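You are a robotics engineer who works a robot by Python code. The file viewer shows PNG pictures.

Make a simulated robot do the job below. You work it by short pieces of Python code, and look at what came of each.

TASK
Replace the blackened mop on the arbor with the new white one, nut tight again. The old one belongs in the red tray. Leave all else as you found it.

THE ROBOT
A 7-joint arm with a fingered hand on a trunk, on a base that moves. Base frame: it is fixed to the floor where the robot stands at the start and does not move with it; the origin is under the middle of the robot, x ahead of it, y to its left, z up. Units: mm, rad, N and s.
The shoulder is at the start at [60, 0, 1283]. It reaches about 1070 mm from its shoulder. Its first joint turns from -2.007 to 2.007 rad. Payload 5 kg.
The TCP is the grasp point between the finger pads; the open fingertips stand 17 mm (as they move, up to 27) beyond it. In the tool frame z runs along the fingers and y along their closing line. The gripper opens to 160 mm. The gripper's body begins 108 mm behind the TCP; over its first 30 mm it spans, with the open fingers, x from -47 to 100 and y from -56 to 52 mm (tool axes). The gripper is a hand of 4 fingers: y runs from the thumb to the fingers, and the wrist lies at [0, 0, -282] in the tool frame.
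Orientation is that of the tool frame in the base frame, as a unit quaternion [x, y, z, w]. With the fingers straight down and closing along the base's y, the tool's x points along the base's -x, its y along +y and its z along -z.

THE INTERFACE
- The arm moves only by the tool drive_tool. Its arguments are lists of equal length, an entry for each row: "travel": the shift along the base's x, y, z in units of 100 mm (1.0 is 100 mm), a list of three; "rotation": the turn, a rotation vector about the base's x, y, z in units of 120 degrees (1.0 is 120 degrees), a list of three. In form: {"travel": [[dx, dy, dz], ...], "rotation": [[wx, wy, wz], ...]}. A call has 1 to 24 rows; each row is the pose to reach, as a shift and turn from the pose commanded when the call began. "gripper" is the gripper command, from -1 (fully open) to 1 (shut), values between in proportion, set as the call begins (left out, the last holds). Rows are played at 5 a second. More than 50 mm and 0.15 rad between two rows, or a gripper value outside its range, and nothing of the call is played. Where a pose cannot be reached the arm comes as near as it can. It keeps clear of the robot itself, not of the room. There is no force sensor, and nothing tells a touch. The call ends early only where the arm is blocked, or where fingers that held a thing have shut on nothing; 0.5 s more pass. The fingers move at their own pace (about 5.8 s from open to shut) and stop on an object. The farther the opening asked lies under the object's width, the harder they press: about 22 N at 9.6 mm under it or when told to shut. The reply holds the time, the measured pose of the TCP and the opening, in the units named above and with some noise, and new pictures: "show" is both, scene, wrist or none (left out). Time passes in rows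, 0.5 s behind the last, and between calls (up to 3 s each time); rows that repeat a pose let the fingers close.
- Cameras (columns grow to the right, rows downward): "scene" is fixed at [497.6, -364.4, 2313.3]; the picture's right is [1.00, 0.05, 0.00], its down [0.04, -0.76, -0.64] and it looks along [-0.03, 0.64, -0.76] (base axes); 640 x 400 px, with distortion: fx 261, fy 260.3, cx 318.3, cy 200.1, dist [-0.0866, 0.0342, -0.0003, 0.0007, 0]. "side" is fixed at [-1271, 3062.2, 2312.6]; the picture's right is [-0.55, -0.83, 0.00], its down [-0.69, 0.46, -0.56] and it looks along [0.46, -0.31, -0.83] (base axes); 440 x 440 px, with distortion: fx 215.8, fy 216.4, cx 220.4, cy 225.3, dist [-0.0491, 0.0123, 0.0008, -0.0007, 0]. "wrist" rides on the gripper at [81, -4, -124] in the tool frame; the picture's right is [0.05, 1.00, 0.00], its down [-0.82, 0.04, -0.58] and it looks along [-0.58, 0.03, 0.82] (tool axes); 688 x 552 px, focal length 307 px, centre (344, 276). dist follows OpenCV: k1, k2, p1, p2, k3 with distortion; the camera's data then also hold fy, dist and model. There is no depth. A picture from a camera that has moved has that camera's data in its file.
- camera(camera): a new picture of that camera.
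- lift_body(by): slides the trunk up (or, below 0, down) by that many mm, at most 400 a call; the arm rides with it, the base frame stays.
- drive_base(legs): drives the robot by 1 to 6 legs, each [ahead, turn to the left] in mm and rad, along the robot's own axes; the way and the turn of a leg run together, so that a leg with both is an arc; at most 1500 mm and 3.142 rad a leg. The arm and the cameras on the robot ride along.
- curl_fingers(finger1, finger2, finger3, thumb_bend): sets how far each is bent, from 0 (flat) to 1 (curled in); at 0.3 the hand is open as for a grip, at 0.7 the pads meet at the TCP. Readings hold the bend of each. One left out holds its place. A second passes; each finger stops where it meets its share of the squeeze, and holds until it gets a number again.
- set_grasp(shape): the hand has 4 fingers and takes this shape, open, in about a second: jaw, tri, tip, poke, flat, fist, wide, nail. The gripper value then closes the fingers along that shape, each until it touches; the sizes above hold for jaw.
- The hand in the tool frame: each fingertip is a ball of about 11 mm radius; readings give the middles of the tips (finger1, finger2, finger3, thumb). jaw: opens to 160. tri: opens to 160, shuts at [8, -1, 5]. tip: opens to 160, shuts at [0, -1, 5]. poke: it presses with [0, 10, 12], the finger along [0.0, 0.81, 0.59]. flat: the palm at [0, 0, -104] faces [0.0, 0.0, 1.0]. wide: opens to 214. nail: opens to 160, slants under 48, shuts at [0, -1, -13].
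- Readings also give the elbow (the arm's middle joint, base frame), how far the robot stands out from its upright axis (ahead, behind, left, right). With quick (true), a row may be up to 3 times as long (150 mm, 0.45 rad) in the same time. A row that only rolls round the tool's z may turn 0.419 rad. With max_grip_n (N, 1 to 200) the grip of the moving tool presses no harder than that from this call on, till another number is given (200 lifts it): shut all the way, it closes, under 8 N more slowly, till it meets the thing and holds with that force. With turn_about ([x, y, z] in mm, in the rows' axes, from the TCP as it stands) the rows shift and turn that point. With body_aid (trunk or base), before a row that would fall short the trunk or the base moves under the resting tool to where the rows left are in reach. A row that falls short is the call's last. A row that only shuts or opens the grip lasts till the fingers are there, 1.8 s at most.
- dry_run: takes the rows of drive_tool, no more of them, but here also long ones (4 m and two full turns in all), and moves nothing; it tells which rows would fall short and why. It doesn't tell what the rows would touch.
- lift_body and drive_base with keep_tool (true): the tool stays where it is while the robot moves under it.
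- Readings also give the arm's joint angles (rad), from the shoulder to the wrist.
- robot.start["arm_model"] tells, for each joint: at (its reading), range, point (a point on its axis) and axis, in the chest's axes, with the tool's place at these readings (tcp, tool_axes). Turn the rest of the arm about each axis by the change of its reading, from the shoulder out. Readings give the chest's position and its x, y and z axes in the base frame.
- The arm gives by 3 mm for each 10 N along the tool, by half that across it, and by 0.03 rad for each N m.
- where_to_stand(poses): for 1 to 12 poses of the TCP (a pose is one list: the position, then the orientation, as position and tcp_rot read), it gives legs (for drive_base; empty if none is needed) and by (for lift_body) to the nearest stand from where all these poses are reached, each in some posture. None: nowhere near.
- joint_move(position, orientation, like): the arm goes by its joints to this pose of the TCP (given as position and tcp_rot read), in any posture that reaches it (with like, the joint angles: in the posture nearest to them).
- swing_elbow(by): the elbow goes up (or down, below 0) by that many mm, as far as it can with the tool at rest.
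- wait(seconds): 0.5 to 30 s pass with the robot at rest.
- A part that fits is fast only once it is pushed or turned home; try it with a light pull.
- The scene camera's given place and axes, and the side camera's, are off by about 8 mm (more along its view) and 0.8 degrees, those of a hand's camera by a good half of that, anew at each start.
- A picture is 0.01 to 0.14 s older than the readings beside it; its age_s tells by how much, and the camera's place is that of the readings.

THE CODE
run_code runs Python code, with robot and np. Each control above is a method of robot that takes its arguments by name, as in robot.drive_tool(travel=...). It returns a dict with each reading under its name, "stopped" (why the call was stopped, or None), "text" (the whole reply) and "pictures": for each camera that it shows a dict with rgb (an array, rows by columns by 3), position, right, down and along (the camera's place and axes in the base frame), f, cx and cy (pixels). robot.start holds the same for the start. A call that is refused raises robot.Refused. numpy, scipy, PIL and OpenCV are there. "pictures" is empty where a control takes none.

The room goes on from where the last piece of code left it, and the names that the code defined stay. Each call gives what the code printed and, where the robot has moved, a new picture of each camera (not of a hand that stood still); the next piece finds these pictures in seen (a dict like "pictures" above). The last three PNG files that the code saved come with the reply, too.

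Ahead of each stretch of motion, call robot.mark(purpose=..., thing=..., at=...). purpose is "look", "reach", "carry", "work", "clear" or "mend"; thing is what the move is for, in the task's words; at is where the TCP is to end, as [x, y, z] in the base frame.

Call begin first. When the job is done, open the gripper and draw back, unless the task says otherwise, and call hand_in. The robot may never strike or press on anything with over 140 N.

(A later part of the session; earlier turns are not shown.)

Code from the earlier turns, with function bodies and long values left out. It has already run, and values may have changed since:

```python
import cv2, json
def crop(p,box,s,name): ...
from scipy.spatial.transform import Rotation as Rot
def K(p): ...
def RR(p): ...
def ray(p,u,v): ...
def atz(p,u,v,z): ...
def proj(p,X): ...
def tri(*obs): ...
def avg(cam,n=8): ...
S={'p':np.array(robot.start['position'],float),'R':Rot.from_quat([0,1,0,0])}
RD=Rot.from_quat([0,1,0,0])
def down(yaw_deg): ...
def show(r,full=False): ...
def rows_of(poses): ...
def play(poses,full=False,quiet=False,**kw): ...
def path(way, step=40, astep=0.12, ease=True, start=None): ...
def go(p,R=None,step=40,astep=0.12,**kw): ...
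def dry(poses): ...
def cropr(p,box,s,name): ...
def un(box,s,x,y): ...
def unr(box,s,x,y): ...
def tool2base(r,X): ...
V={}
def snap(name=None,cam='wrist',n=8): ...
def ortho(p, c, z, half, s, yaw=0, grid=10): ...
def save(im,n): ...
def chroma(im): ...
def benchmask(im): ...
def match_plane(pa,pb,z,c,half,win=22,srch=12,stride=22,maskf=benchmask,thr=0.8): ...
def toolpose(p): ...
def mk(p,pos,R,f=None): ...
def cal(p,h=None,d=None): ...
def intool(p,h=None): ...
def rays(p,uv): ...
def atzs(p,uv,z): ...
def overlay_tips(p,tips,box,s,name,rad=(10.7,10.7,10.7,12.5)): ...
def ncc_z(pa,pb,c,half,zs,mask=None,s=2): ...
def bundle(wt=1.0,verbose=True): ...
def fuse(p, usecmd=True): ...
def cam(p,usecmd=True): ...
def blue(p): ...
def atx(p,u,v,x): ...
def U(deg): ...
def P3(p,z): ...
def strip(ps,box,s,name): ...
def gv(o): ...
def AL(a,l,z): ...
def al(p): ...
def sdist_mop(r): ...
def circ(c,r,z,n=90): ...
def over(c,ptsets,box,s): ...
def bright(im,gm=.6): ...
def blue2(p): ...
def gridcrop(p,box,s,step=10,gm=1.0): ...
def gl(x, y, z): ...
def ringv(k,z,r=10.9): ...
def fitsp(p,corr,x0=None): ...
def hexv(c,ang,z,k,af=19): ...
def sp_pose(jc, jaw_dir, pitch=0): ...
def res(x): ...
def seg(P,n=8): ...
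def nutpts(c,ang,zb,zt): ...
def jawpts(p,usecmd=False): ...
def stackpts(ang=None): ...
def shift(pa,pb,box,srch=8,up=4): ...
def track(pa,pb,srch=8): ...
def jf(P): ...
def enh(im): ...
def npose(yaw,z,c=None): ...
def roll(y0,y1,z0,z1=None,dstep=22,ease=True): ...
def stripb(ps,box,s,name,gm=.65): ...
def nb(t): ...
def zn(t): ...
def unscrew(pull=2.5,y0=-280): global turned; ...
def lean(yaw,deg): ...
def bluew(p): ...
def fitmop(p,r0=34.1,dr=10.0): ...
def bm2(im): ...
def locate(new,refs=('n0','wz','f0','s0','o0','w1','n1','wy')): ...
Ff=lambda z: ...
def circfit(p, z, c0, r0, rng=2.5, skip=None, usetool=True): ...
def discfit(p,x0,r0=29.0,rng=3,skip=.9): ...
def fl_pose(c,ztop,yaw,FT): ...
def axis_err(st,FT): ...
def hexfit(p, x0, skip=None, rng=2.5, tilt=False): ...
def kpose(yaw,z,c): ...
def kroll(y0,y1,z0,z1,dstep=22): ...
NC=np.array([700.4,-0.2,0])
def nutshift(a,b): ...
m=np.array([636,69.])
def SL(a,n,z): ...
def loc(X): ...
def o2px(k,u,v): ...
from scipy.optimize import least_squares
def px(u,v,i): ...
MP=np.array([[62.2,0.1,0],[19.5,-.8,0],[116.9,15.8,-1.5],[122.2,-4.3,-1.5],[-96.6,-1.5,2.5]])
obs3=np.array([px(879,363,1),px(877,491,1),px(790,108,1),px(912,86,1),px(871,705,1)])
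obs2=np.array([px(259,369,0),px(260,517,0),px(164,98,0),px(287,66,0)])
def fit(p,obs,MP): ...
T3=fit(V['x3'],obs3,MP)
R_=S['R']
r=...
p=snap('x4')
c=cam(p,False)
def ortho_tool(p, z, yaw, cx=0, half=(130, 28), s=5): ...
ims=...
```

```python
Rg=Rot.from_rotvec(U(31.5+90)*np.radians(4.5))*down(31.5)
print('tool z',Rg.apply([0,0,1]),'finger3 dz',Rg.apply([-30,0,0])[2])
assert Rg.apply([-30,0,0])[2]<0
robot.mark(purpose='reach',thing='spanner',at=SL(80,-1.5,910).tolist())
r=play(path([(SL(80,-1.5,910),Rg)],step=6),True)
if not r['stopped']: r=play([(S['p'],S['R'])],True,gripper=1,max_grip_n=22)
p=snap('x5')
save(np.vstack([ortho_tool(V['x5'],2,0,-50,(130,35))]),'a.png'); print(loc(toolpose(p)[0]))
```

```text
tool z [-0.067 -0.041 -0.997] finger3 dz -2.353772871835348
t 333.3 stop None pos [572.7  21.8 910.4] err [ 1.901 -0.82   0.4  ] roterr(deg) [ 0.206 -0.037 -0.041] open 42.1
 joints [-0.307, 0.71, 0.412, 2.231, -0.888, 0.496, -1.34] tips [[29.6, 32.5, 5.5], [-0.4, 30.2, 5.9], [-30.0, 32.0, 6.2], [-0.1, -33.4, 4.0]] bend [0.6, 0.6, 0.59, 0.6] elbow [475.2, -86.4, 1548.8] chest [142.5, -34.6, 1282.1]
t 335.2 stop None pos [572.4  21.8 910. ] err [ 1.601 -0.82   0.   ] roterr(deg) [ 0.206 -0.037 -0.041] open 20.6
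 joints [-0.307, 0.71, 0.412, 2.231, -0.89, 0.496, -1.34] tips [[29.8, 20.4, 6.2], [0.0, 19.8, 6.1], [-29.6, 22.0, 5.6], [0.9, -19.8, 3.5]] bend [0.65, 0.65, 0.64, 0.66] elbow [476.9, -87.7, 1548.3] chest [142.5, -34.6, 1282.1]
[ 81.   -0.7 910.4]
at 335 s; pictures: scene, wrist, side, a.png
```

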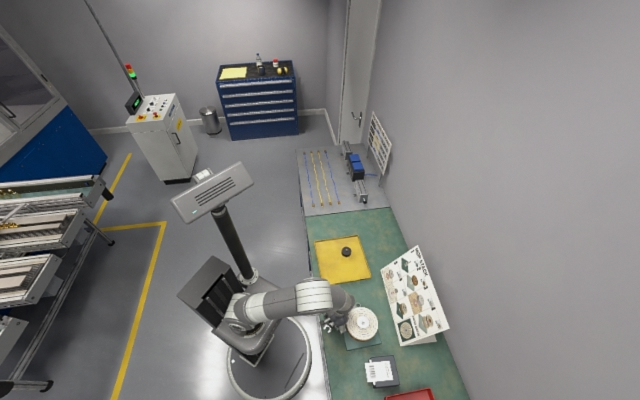

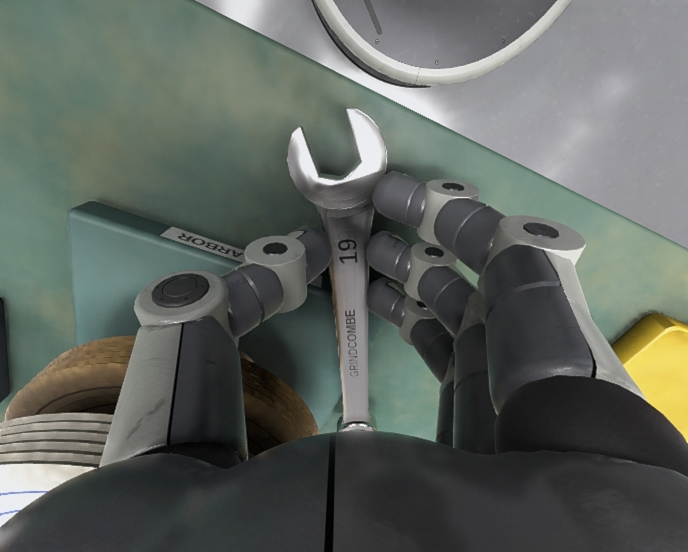

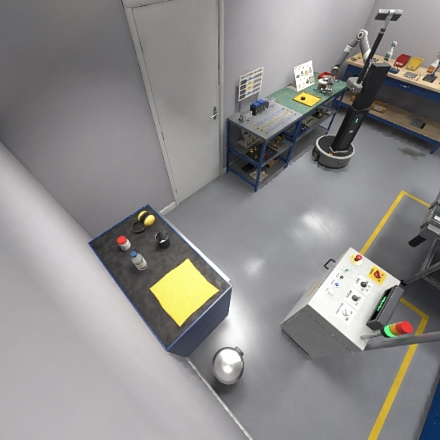

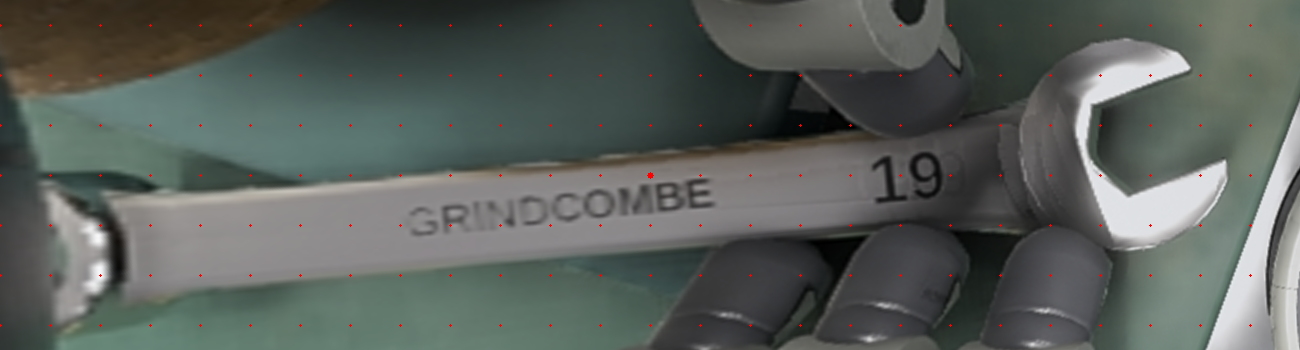

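```python
robot.mark(purpose='carry',thing='spanner',at=[545,330,905])
r=play([(SL(80,-1.5,913),Rg),(SL(80,-2,919),Rg),(SL(80,-3,925),Rg),(SL(80,-4,928),Rg)],True)
p=snap('x6')
save(np.vstack([ortho_tool(V[k],2,0,-50,(130,35)) for k in('x5','x6')]),'a.png'); print(loc(toolpose(p)[0]))
```

```text
t 336.3 stop None pos [568.7  24.2 929.9] err [-0.612 -0.43   1.9  ] roterr(deg) [-0.124 -0.13  -0.028] open 20.6
 joints [-0.281, 0.667, 0.454, 2.244, -0.862, 0.538, -1.375] tips [[29.8, 20.4, 6.2], [0.0, 19.8, 6.1], [-29.6, 22.0, 5.6], [0.9, -19.8, 3.5]] bend [0.65, 0.65, 0.64, 0.66] elbow [461.8, -89.4, 1564.6] chest [142.6, -34.4, 1282.1]
[ 79.8  -4.3 929.5]
at 336 s; pictures: scene, wrist, side, a.png
```

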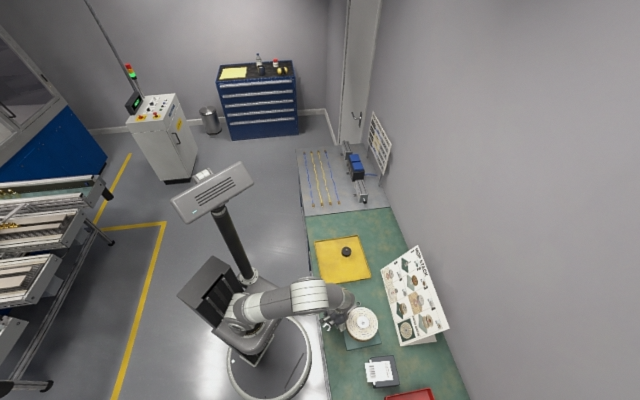

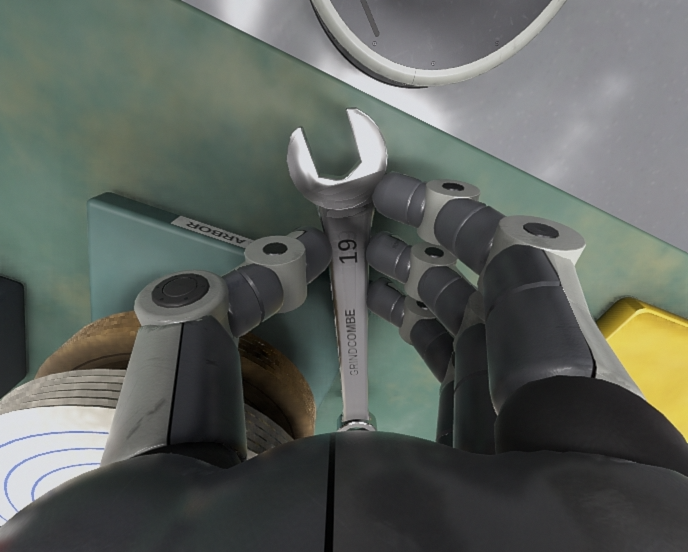

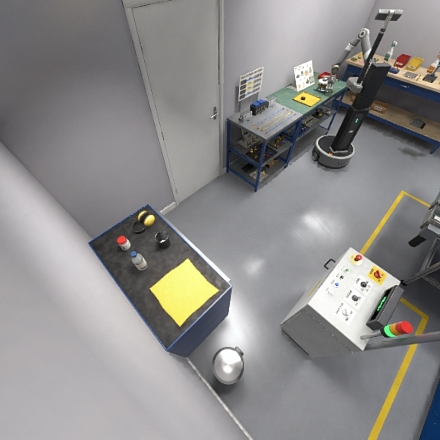

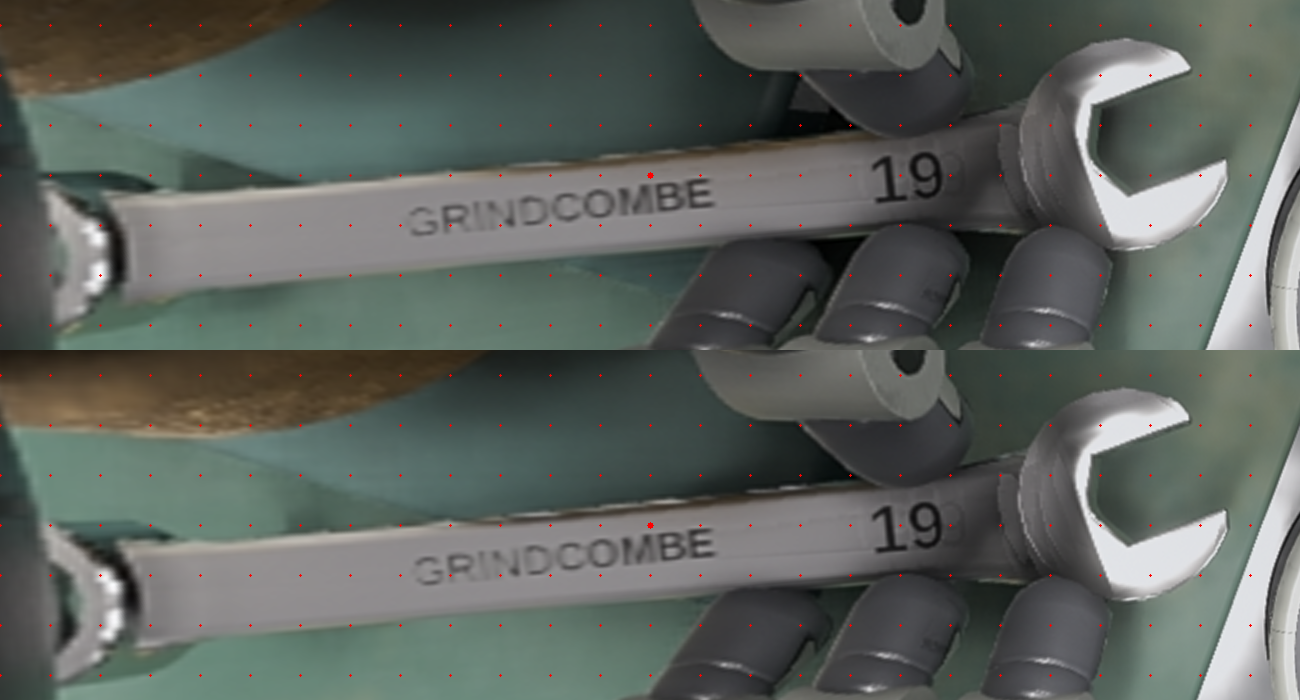

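```python
from scipy.interpolate import PchipInterpolator
def RP(yaw,pit): return Rot.from_rotvec(U(yaw+90)*np.radians(pit))*down(yaw)
pe=np.array([517,382,0.])+56*U(-76.8)+14*U(13.2); print(pe)
K_=np.array([[*S['p'],31.5,4.5],[541,72,933,35,4.5],[528,150,936,56,4.8],[535,245,935,86,5.5],[542,315,929,98.5,6.8],[pe[0],pe[1],914,100,7.8]])
d=np.r_[0,np.cumsum(np.linalg.norm(np.diff(K_[:,:3],axis=0),axis=1))]; sp=PchipInterpolator(d/d[-1],K_)
w=np.r_[.2,.45,.7,.9,np.ones(15),.9,.7,.5,.35,.2]; f=np.cumsum(w)/w.sum()
poses=[(k[:3],RP(k[3],k[4])) for k in sp(np.clip(f,0,1))]
cl=[min(np.linalg.norm((p_+R_.apply([0,-y_,z_]))[:2]-NC[:2]) for y_,z_ in((50,-25),(75,-55),(85,-65),(60,-90))) for p_,R_ in poses]; print(np.round(cl))
r=dry(poses)
```

```text
[543.418 330.676   0.   ]
[ 94.  96.  99. 102. 106. 109. 114. 121. 132. 145. 160. 177. 197. 218.
 239. 259. 280. 301. 321. 337. 347. 353. 357. 360.]
every row is in reach
fingertips at the last pose, as now bent (base frame): [[528.0, 297.0, 913.0], [524.0, 326.0, 909.0], [516.0, 355.0, 905.0], [563.0, 334.0, 912.0]]
at 336 s; pictures: scene, wrist, side
```

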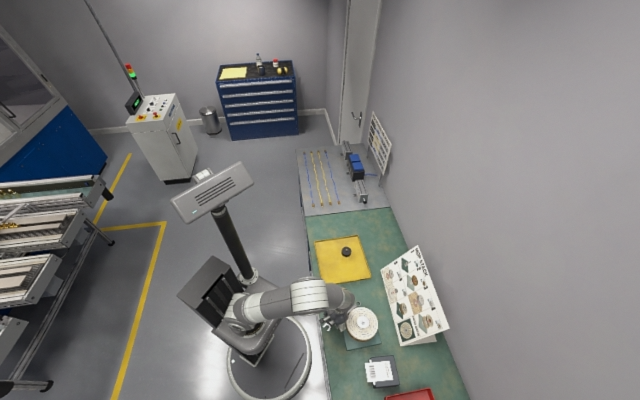

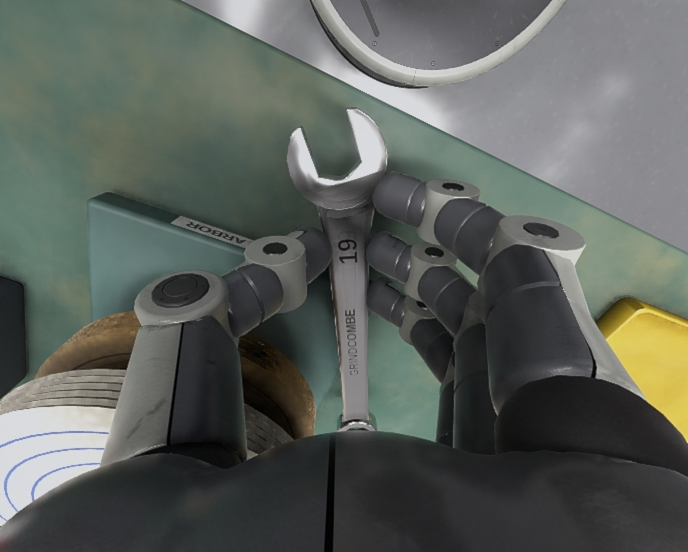

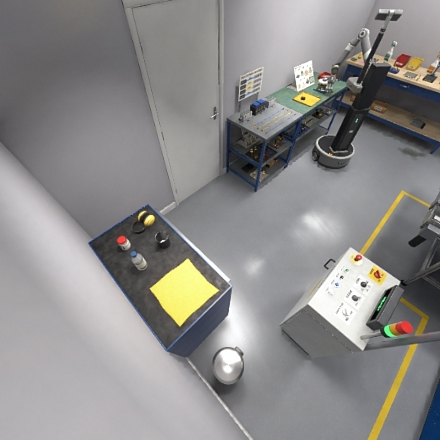

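```python
robot.mark(purpose='carry',thing='spanner',at=[pe[0],pe[1],907.5])
r=play(poses,True)
p=snap('x7')
save(np.vstack([ortho_tool(V[k],2,0,-50,(130,35)) for k in('x6','x7')]),'a.png'); print(toolpose(p)[0])
```

```text
t 341.6 stop None pos [544.1 330.3 913.3] err [ 0.682 -0.376 -0.7  ] roterr(deg) [0.146 0.05  0.079] open 20.6
 joints [-0.873, 0.956, 0.623, 1.78, -1.138, 0.962, -2.025] tips [[29.8, 20.4, 6.2], [0.0, 19.8, 6.1], [-29.6, 22.0, 5.6], [0.9, -19.8, 3.5]] bend [0.65, 0.66, 0.64, 0.66] elbow [488.5, 97.1, 1480.5] chest [142.6, -34.5, 1282.1]
[543.606 328.864 913.385]
at 342 s; pictures: scene, wrist, side, a.png
```

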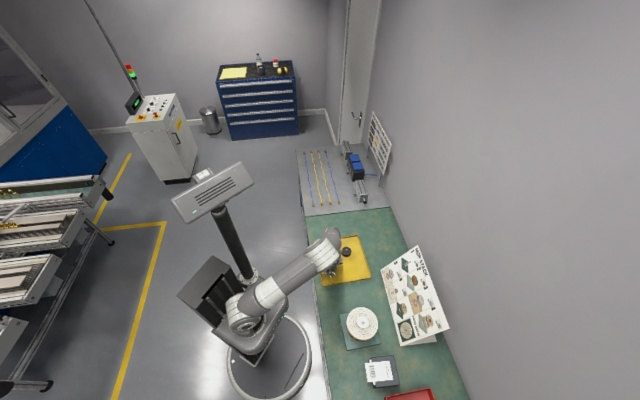

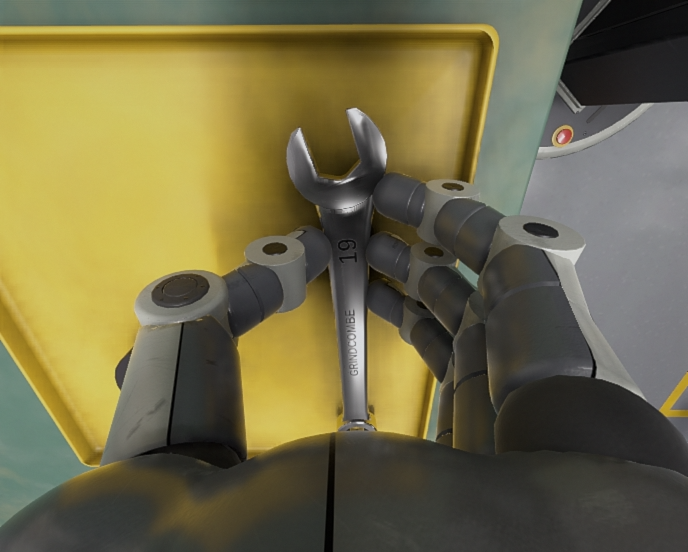

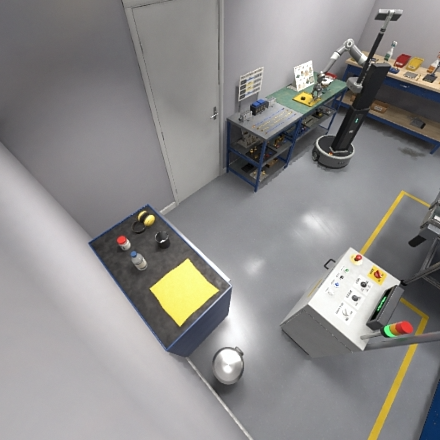

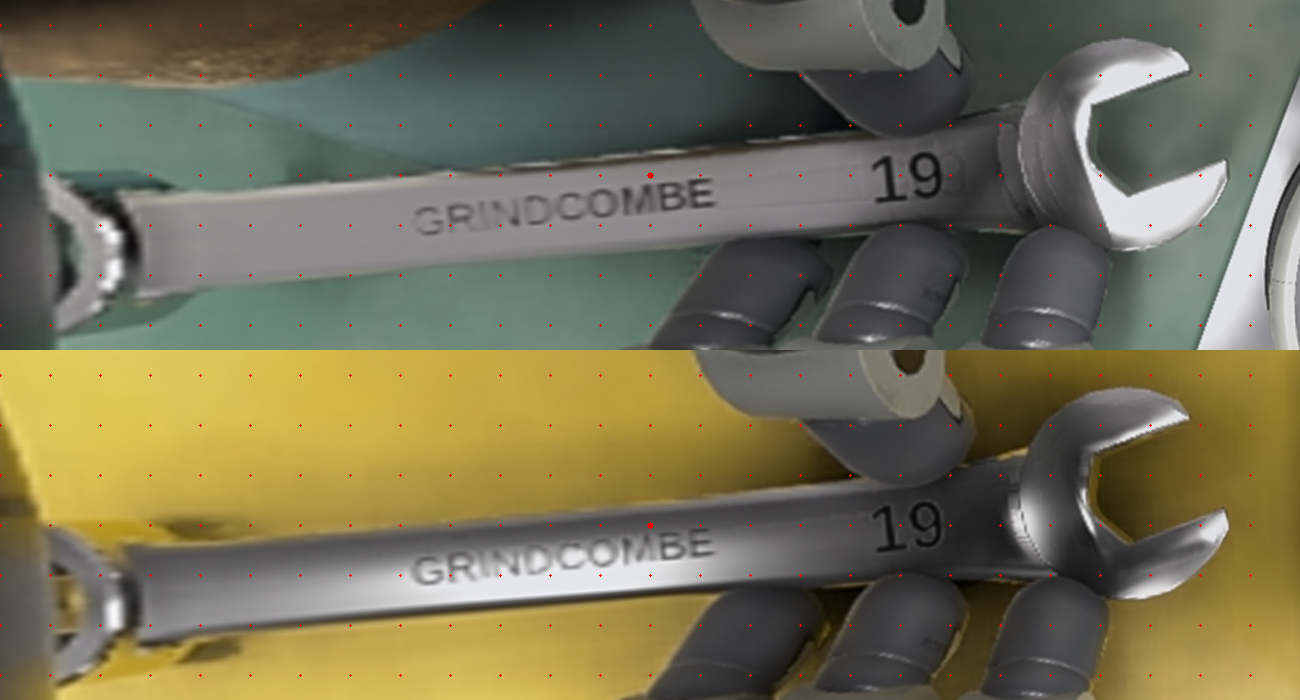

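```python
Re=S['R']
r=play([(P3(pe[:2],910),Re),(P3(pe[:2],907.3),Re)],True)
robot.mark(purpose='clear',thing='spanner',at=[500,310,1090])
r=play([(S['p'],Re)],True,gripper=gv(42))
p=snap('x8')
```

```text
t 342.4 stop None pos [543.5 330.  908.5] err [ 0.082 -0.676  1.2  ] roterr(deg) [-0.02   0.03   0.004] open 20.6
 joints [-0.88, 0.967, 0.616, 1.775, -1.141, 0.956, -2.016] tips [[29.8, 20.4, 6.2], [0.0, 19.8, 6.1], [-29.6, 22.0, 5.6], [0.9, -19.8, 3.5]] bend [0.65, 0.66, 0.64, 0.66] elbow [497.0, 100.4, 1477.7] chest [142.5, -34.4, 1282.1]
t 343.7 stop None pos [543.2 330.4 908.7] err [-0.218 -0.276  1.4  ] roterr(deg) [ 0.147  0.039 -0.082] open 42.1
 joints [-0.876, 0.967, 0.618, 1.777, -1.141, 0.953, -2.016] tips [[30.5, 31.0, 6.4], [-0.3, 31.5, 5.2], [-30.2, 30.8, 5.0], [0.1, -32.5, 3.9]] bend [0.6, 0.6, 0.6, 0.6] elbow [493.3, 99.6, 1476.6] chest [142.5, -34.4, 1282.1]
at 344 s; pictures: scene, wrist, side
```

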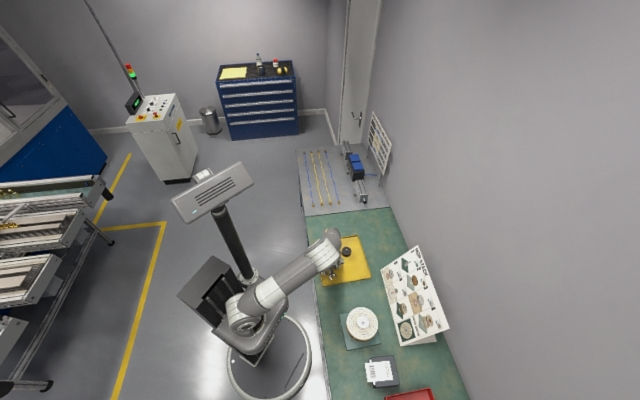

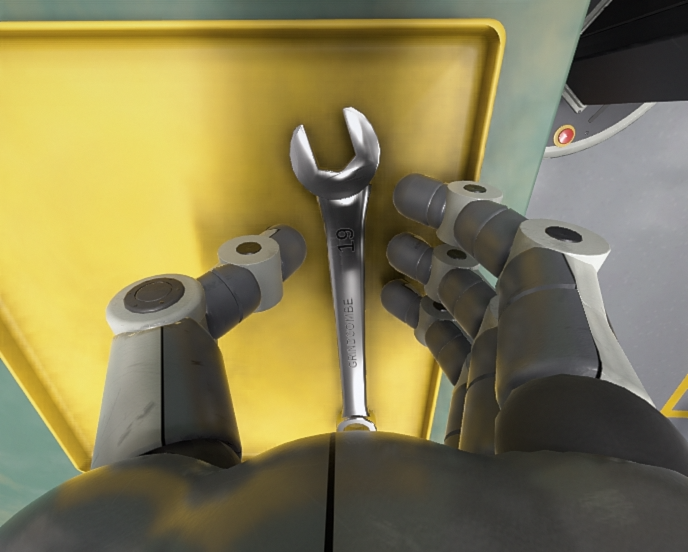

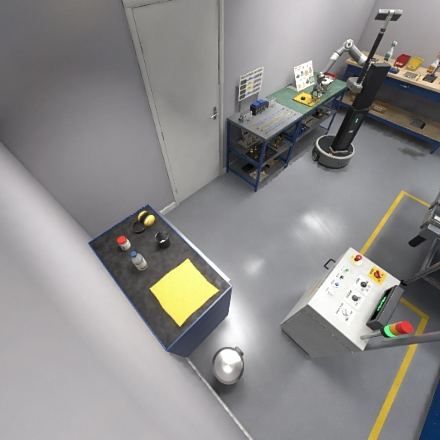

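```python
r=play(path([(P3(pe[:2],960),Re),(np.array([510,310,1090.]),down(100))],step=18),True,gripper=-1)
p=snap('x9'); c=cam(p,False)
a=ortho(c,(517,382),890,(150,70),4,-76.8,10); b=ortho(cam(V['w2'],False),(517,382),890,(150,70),4,-76.8,10)
save(np.vstack([b,a]),'a.png')
ps=snap('sc11','scene',8); s0=robot.start['pictures']['scene']
save(np.hstack([cv2.resize(q['rgb'][200:400,290:480],None,fx=4,fy=4,interpolation=cv2.INTER_CUBIC) for q in(s0,ps)]),'b.png')
pd_=snap('sd11','side',8); s1=robot.start['pictures'].get('side',pd_)
save(np.hstack([cv2.resize(q['rgb'][50:130,270:360],None,fx=8,fy=8,interpolation=cv2.INTER_CUBIC) for q in(s1,pd_)]),'c.png')
```

```text
t 346.6 stop None pos [ 509.6  307.5 1091.6] err [-0.4 -2.5  1.6] roterr(deg) [-0.088  0.074 -0.022] open 159.5
 joints [-0.567, 0.559, 0.925, 1.988, -0.857, 1.031, -2.241] tips [[30.0, 91.4, 6.9], [0.6, 89.8, 6.4], [-29.3, 91.2, 6.4], [0.1, -92.2, 3.9]] bend [0.3, 0.3, 0.3, 0.29] elbow [416.0, -0.2, 1597.8] chest [142.5, -34.3, 1282.1]
at 347 s; pictures: scene, wrist, side, a.png, b.png, c.png
```

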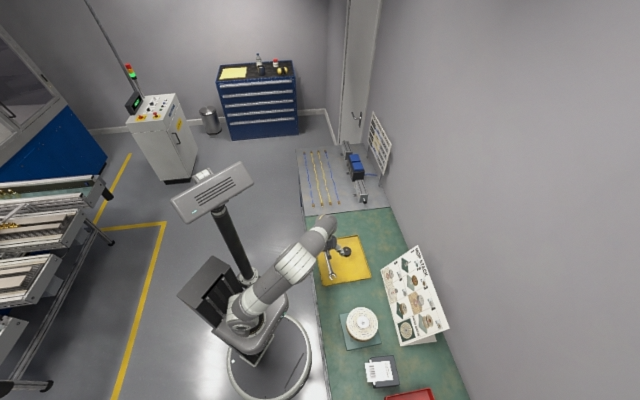

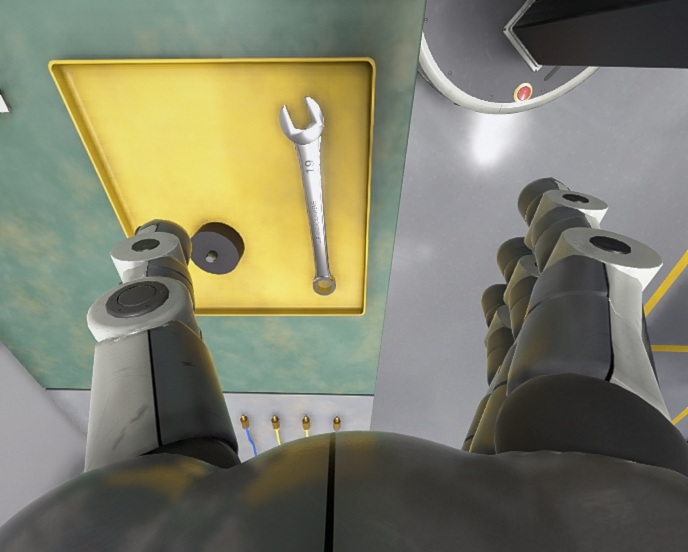

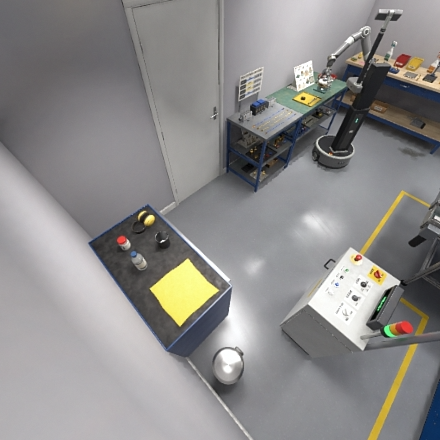

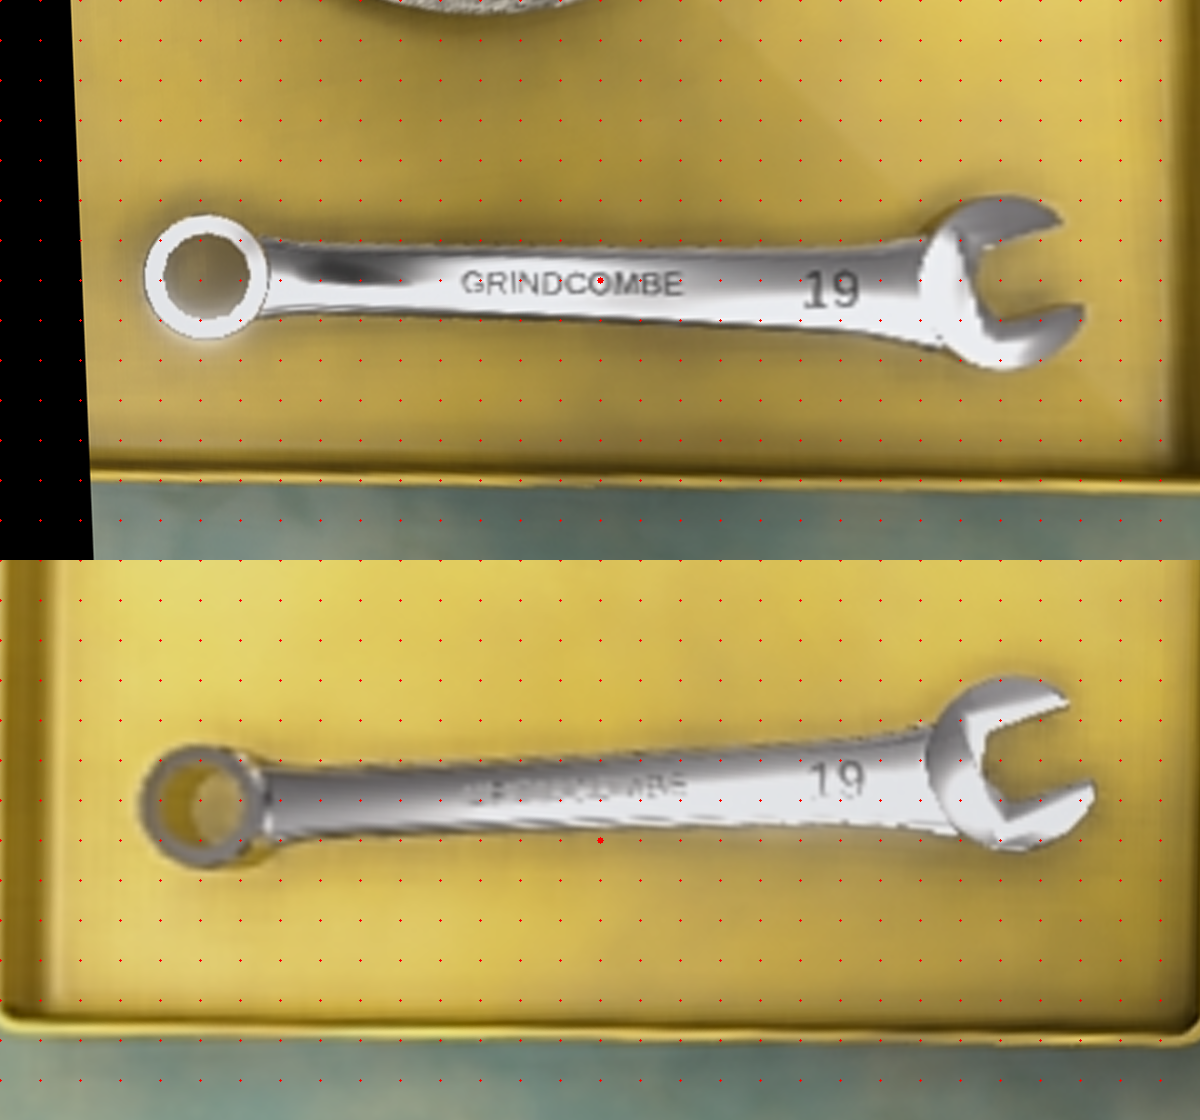

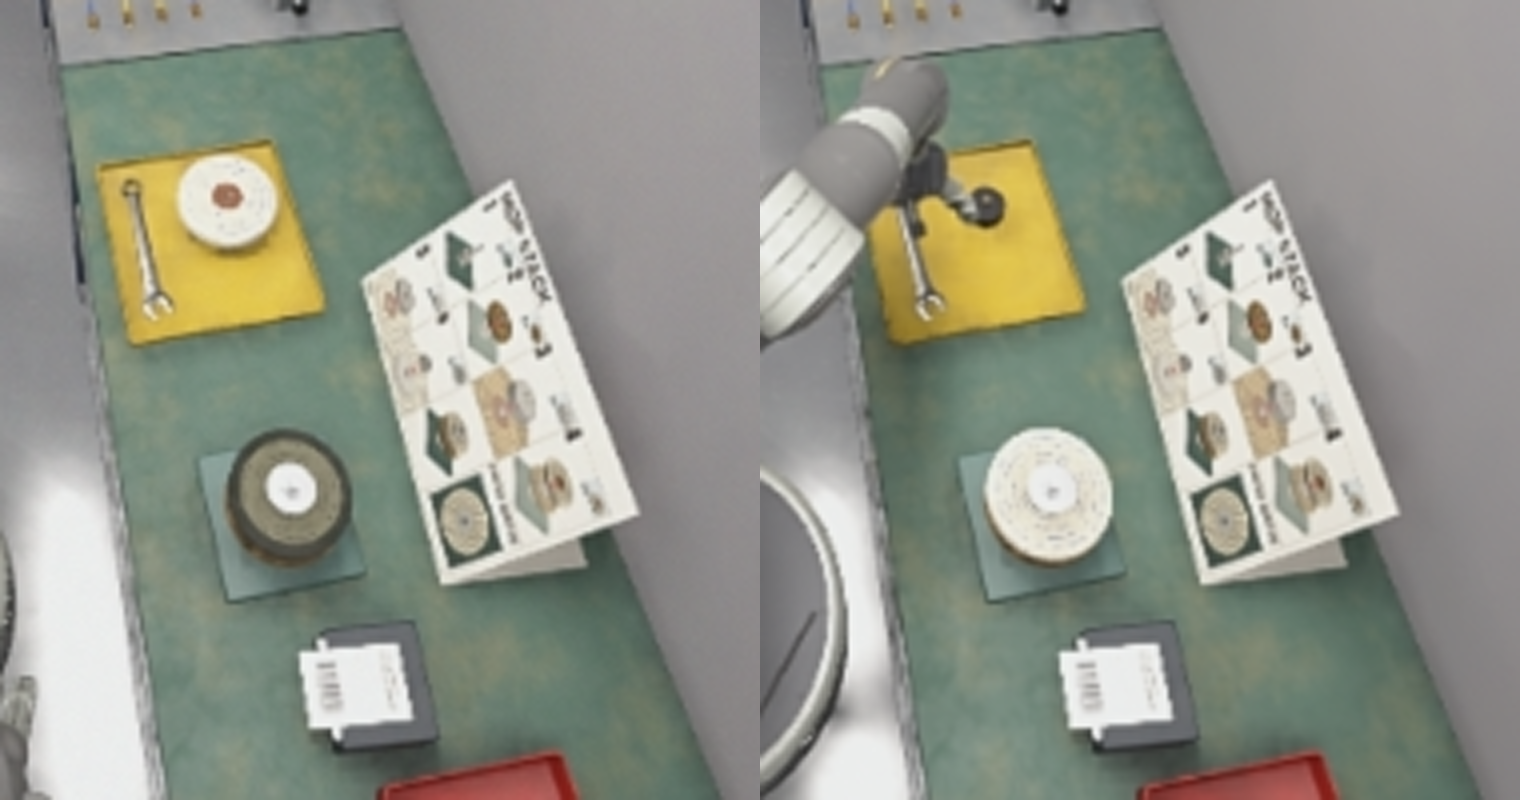

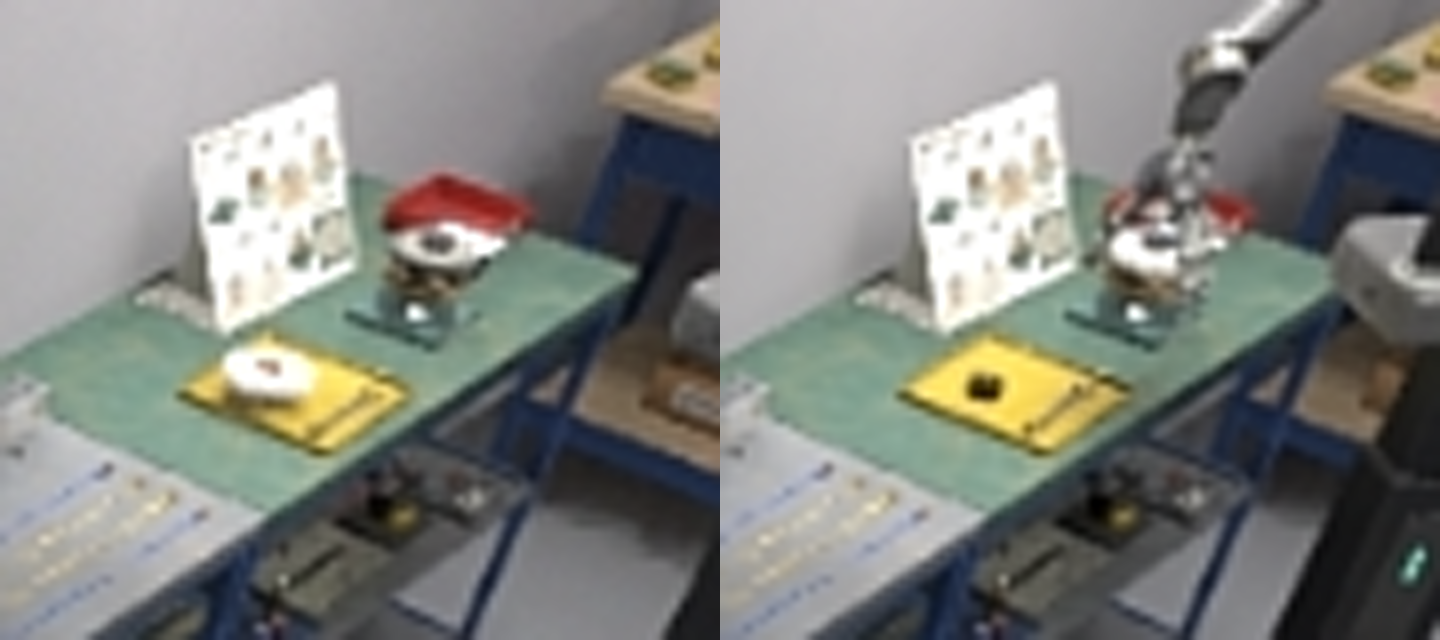

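Request:
hand_in()

```text
Handed in.
```

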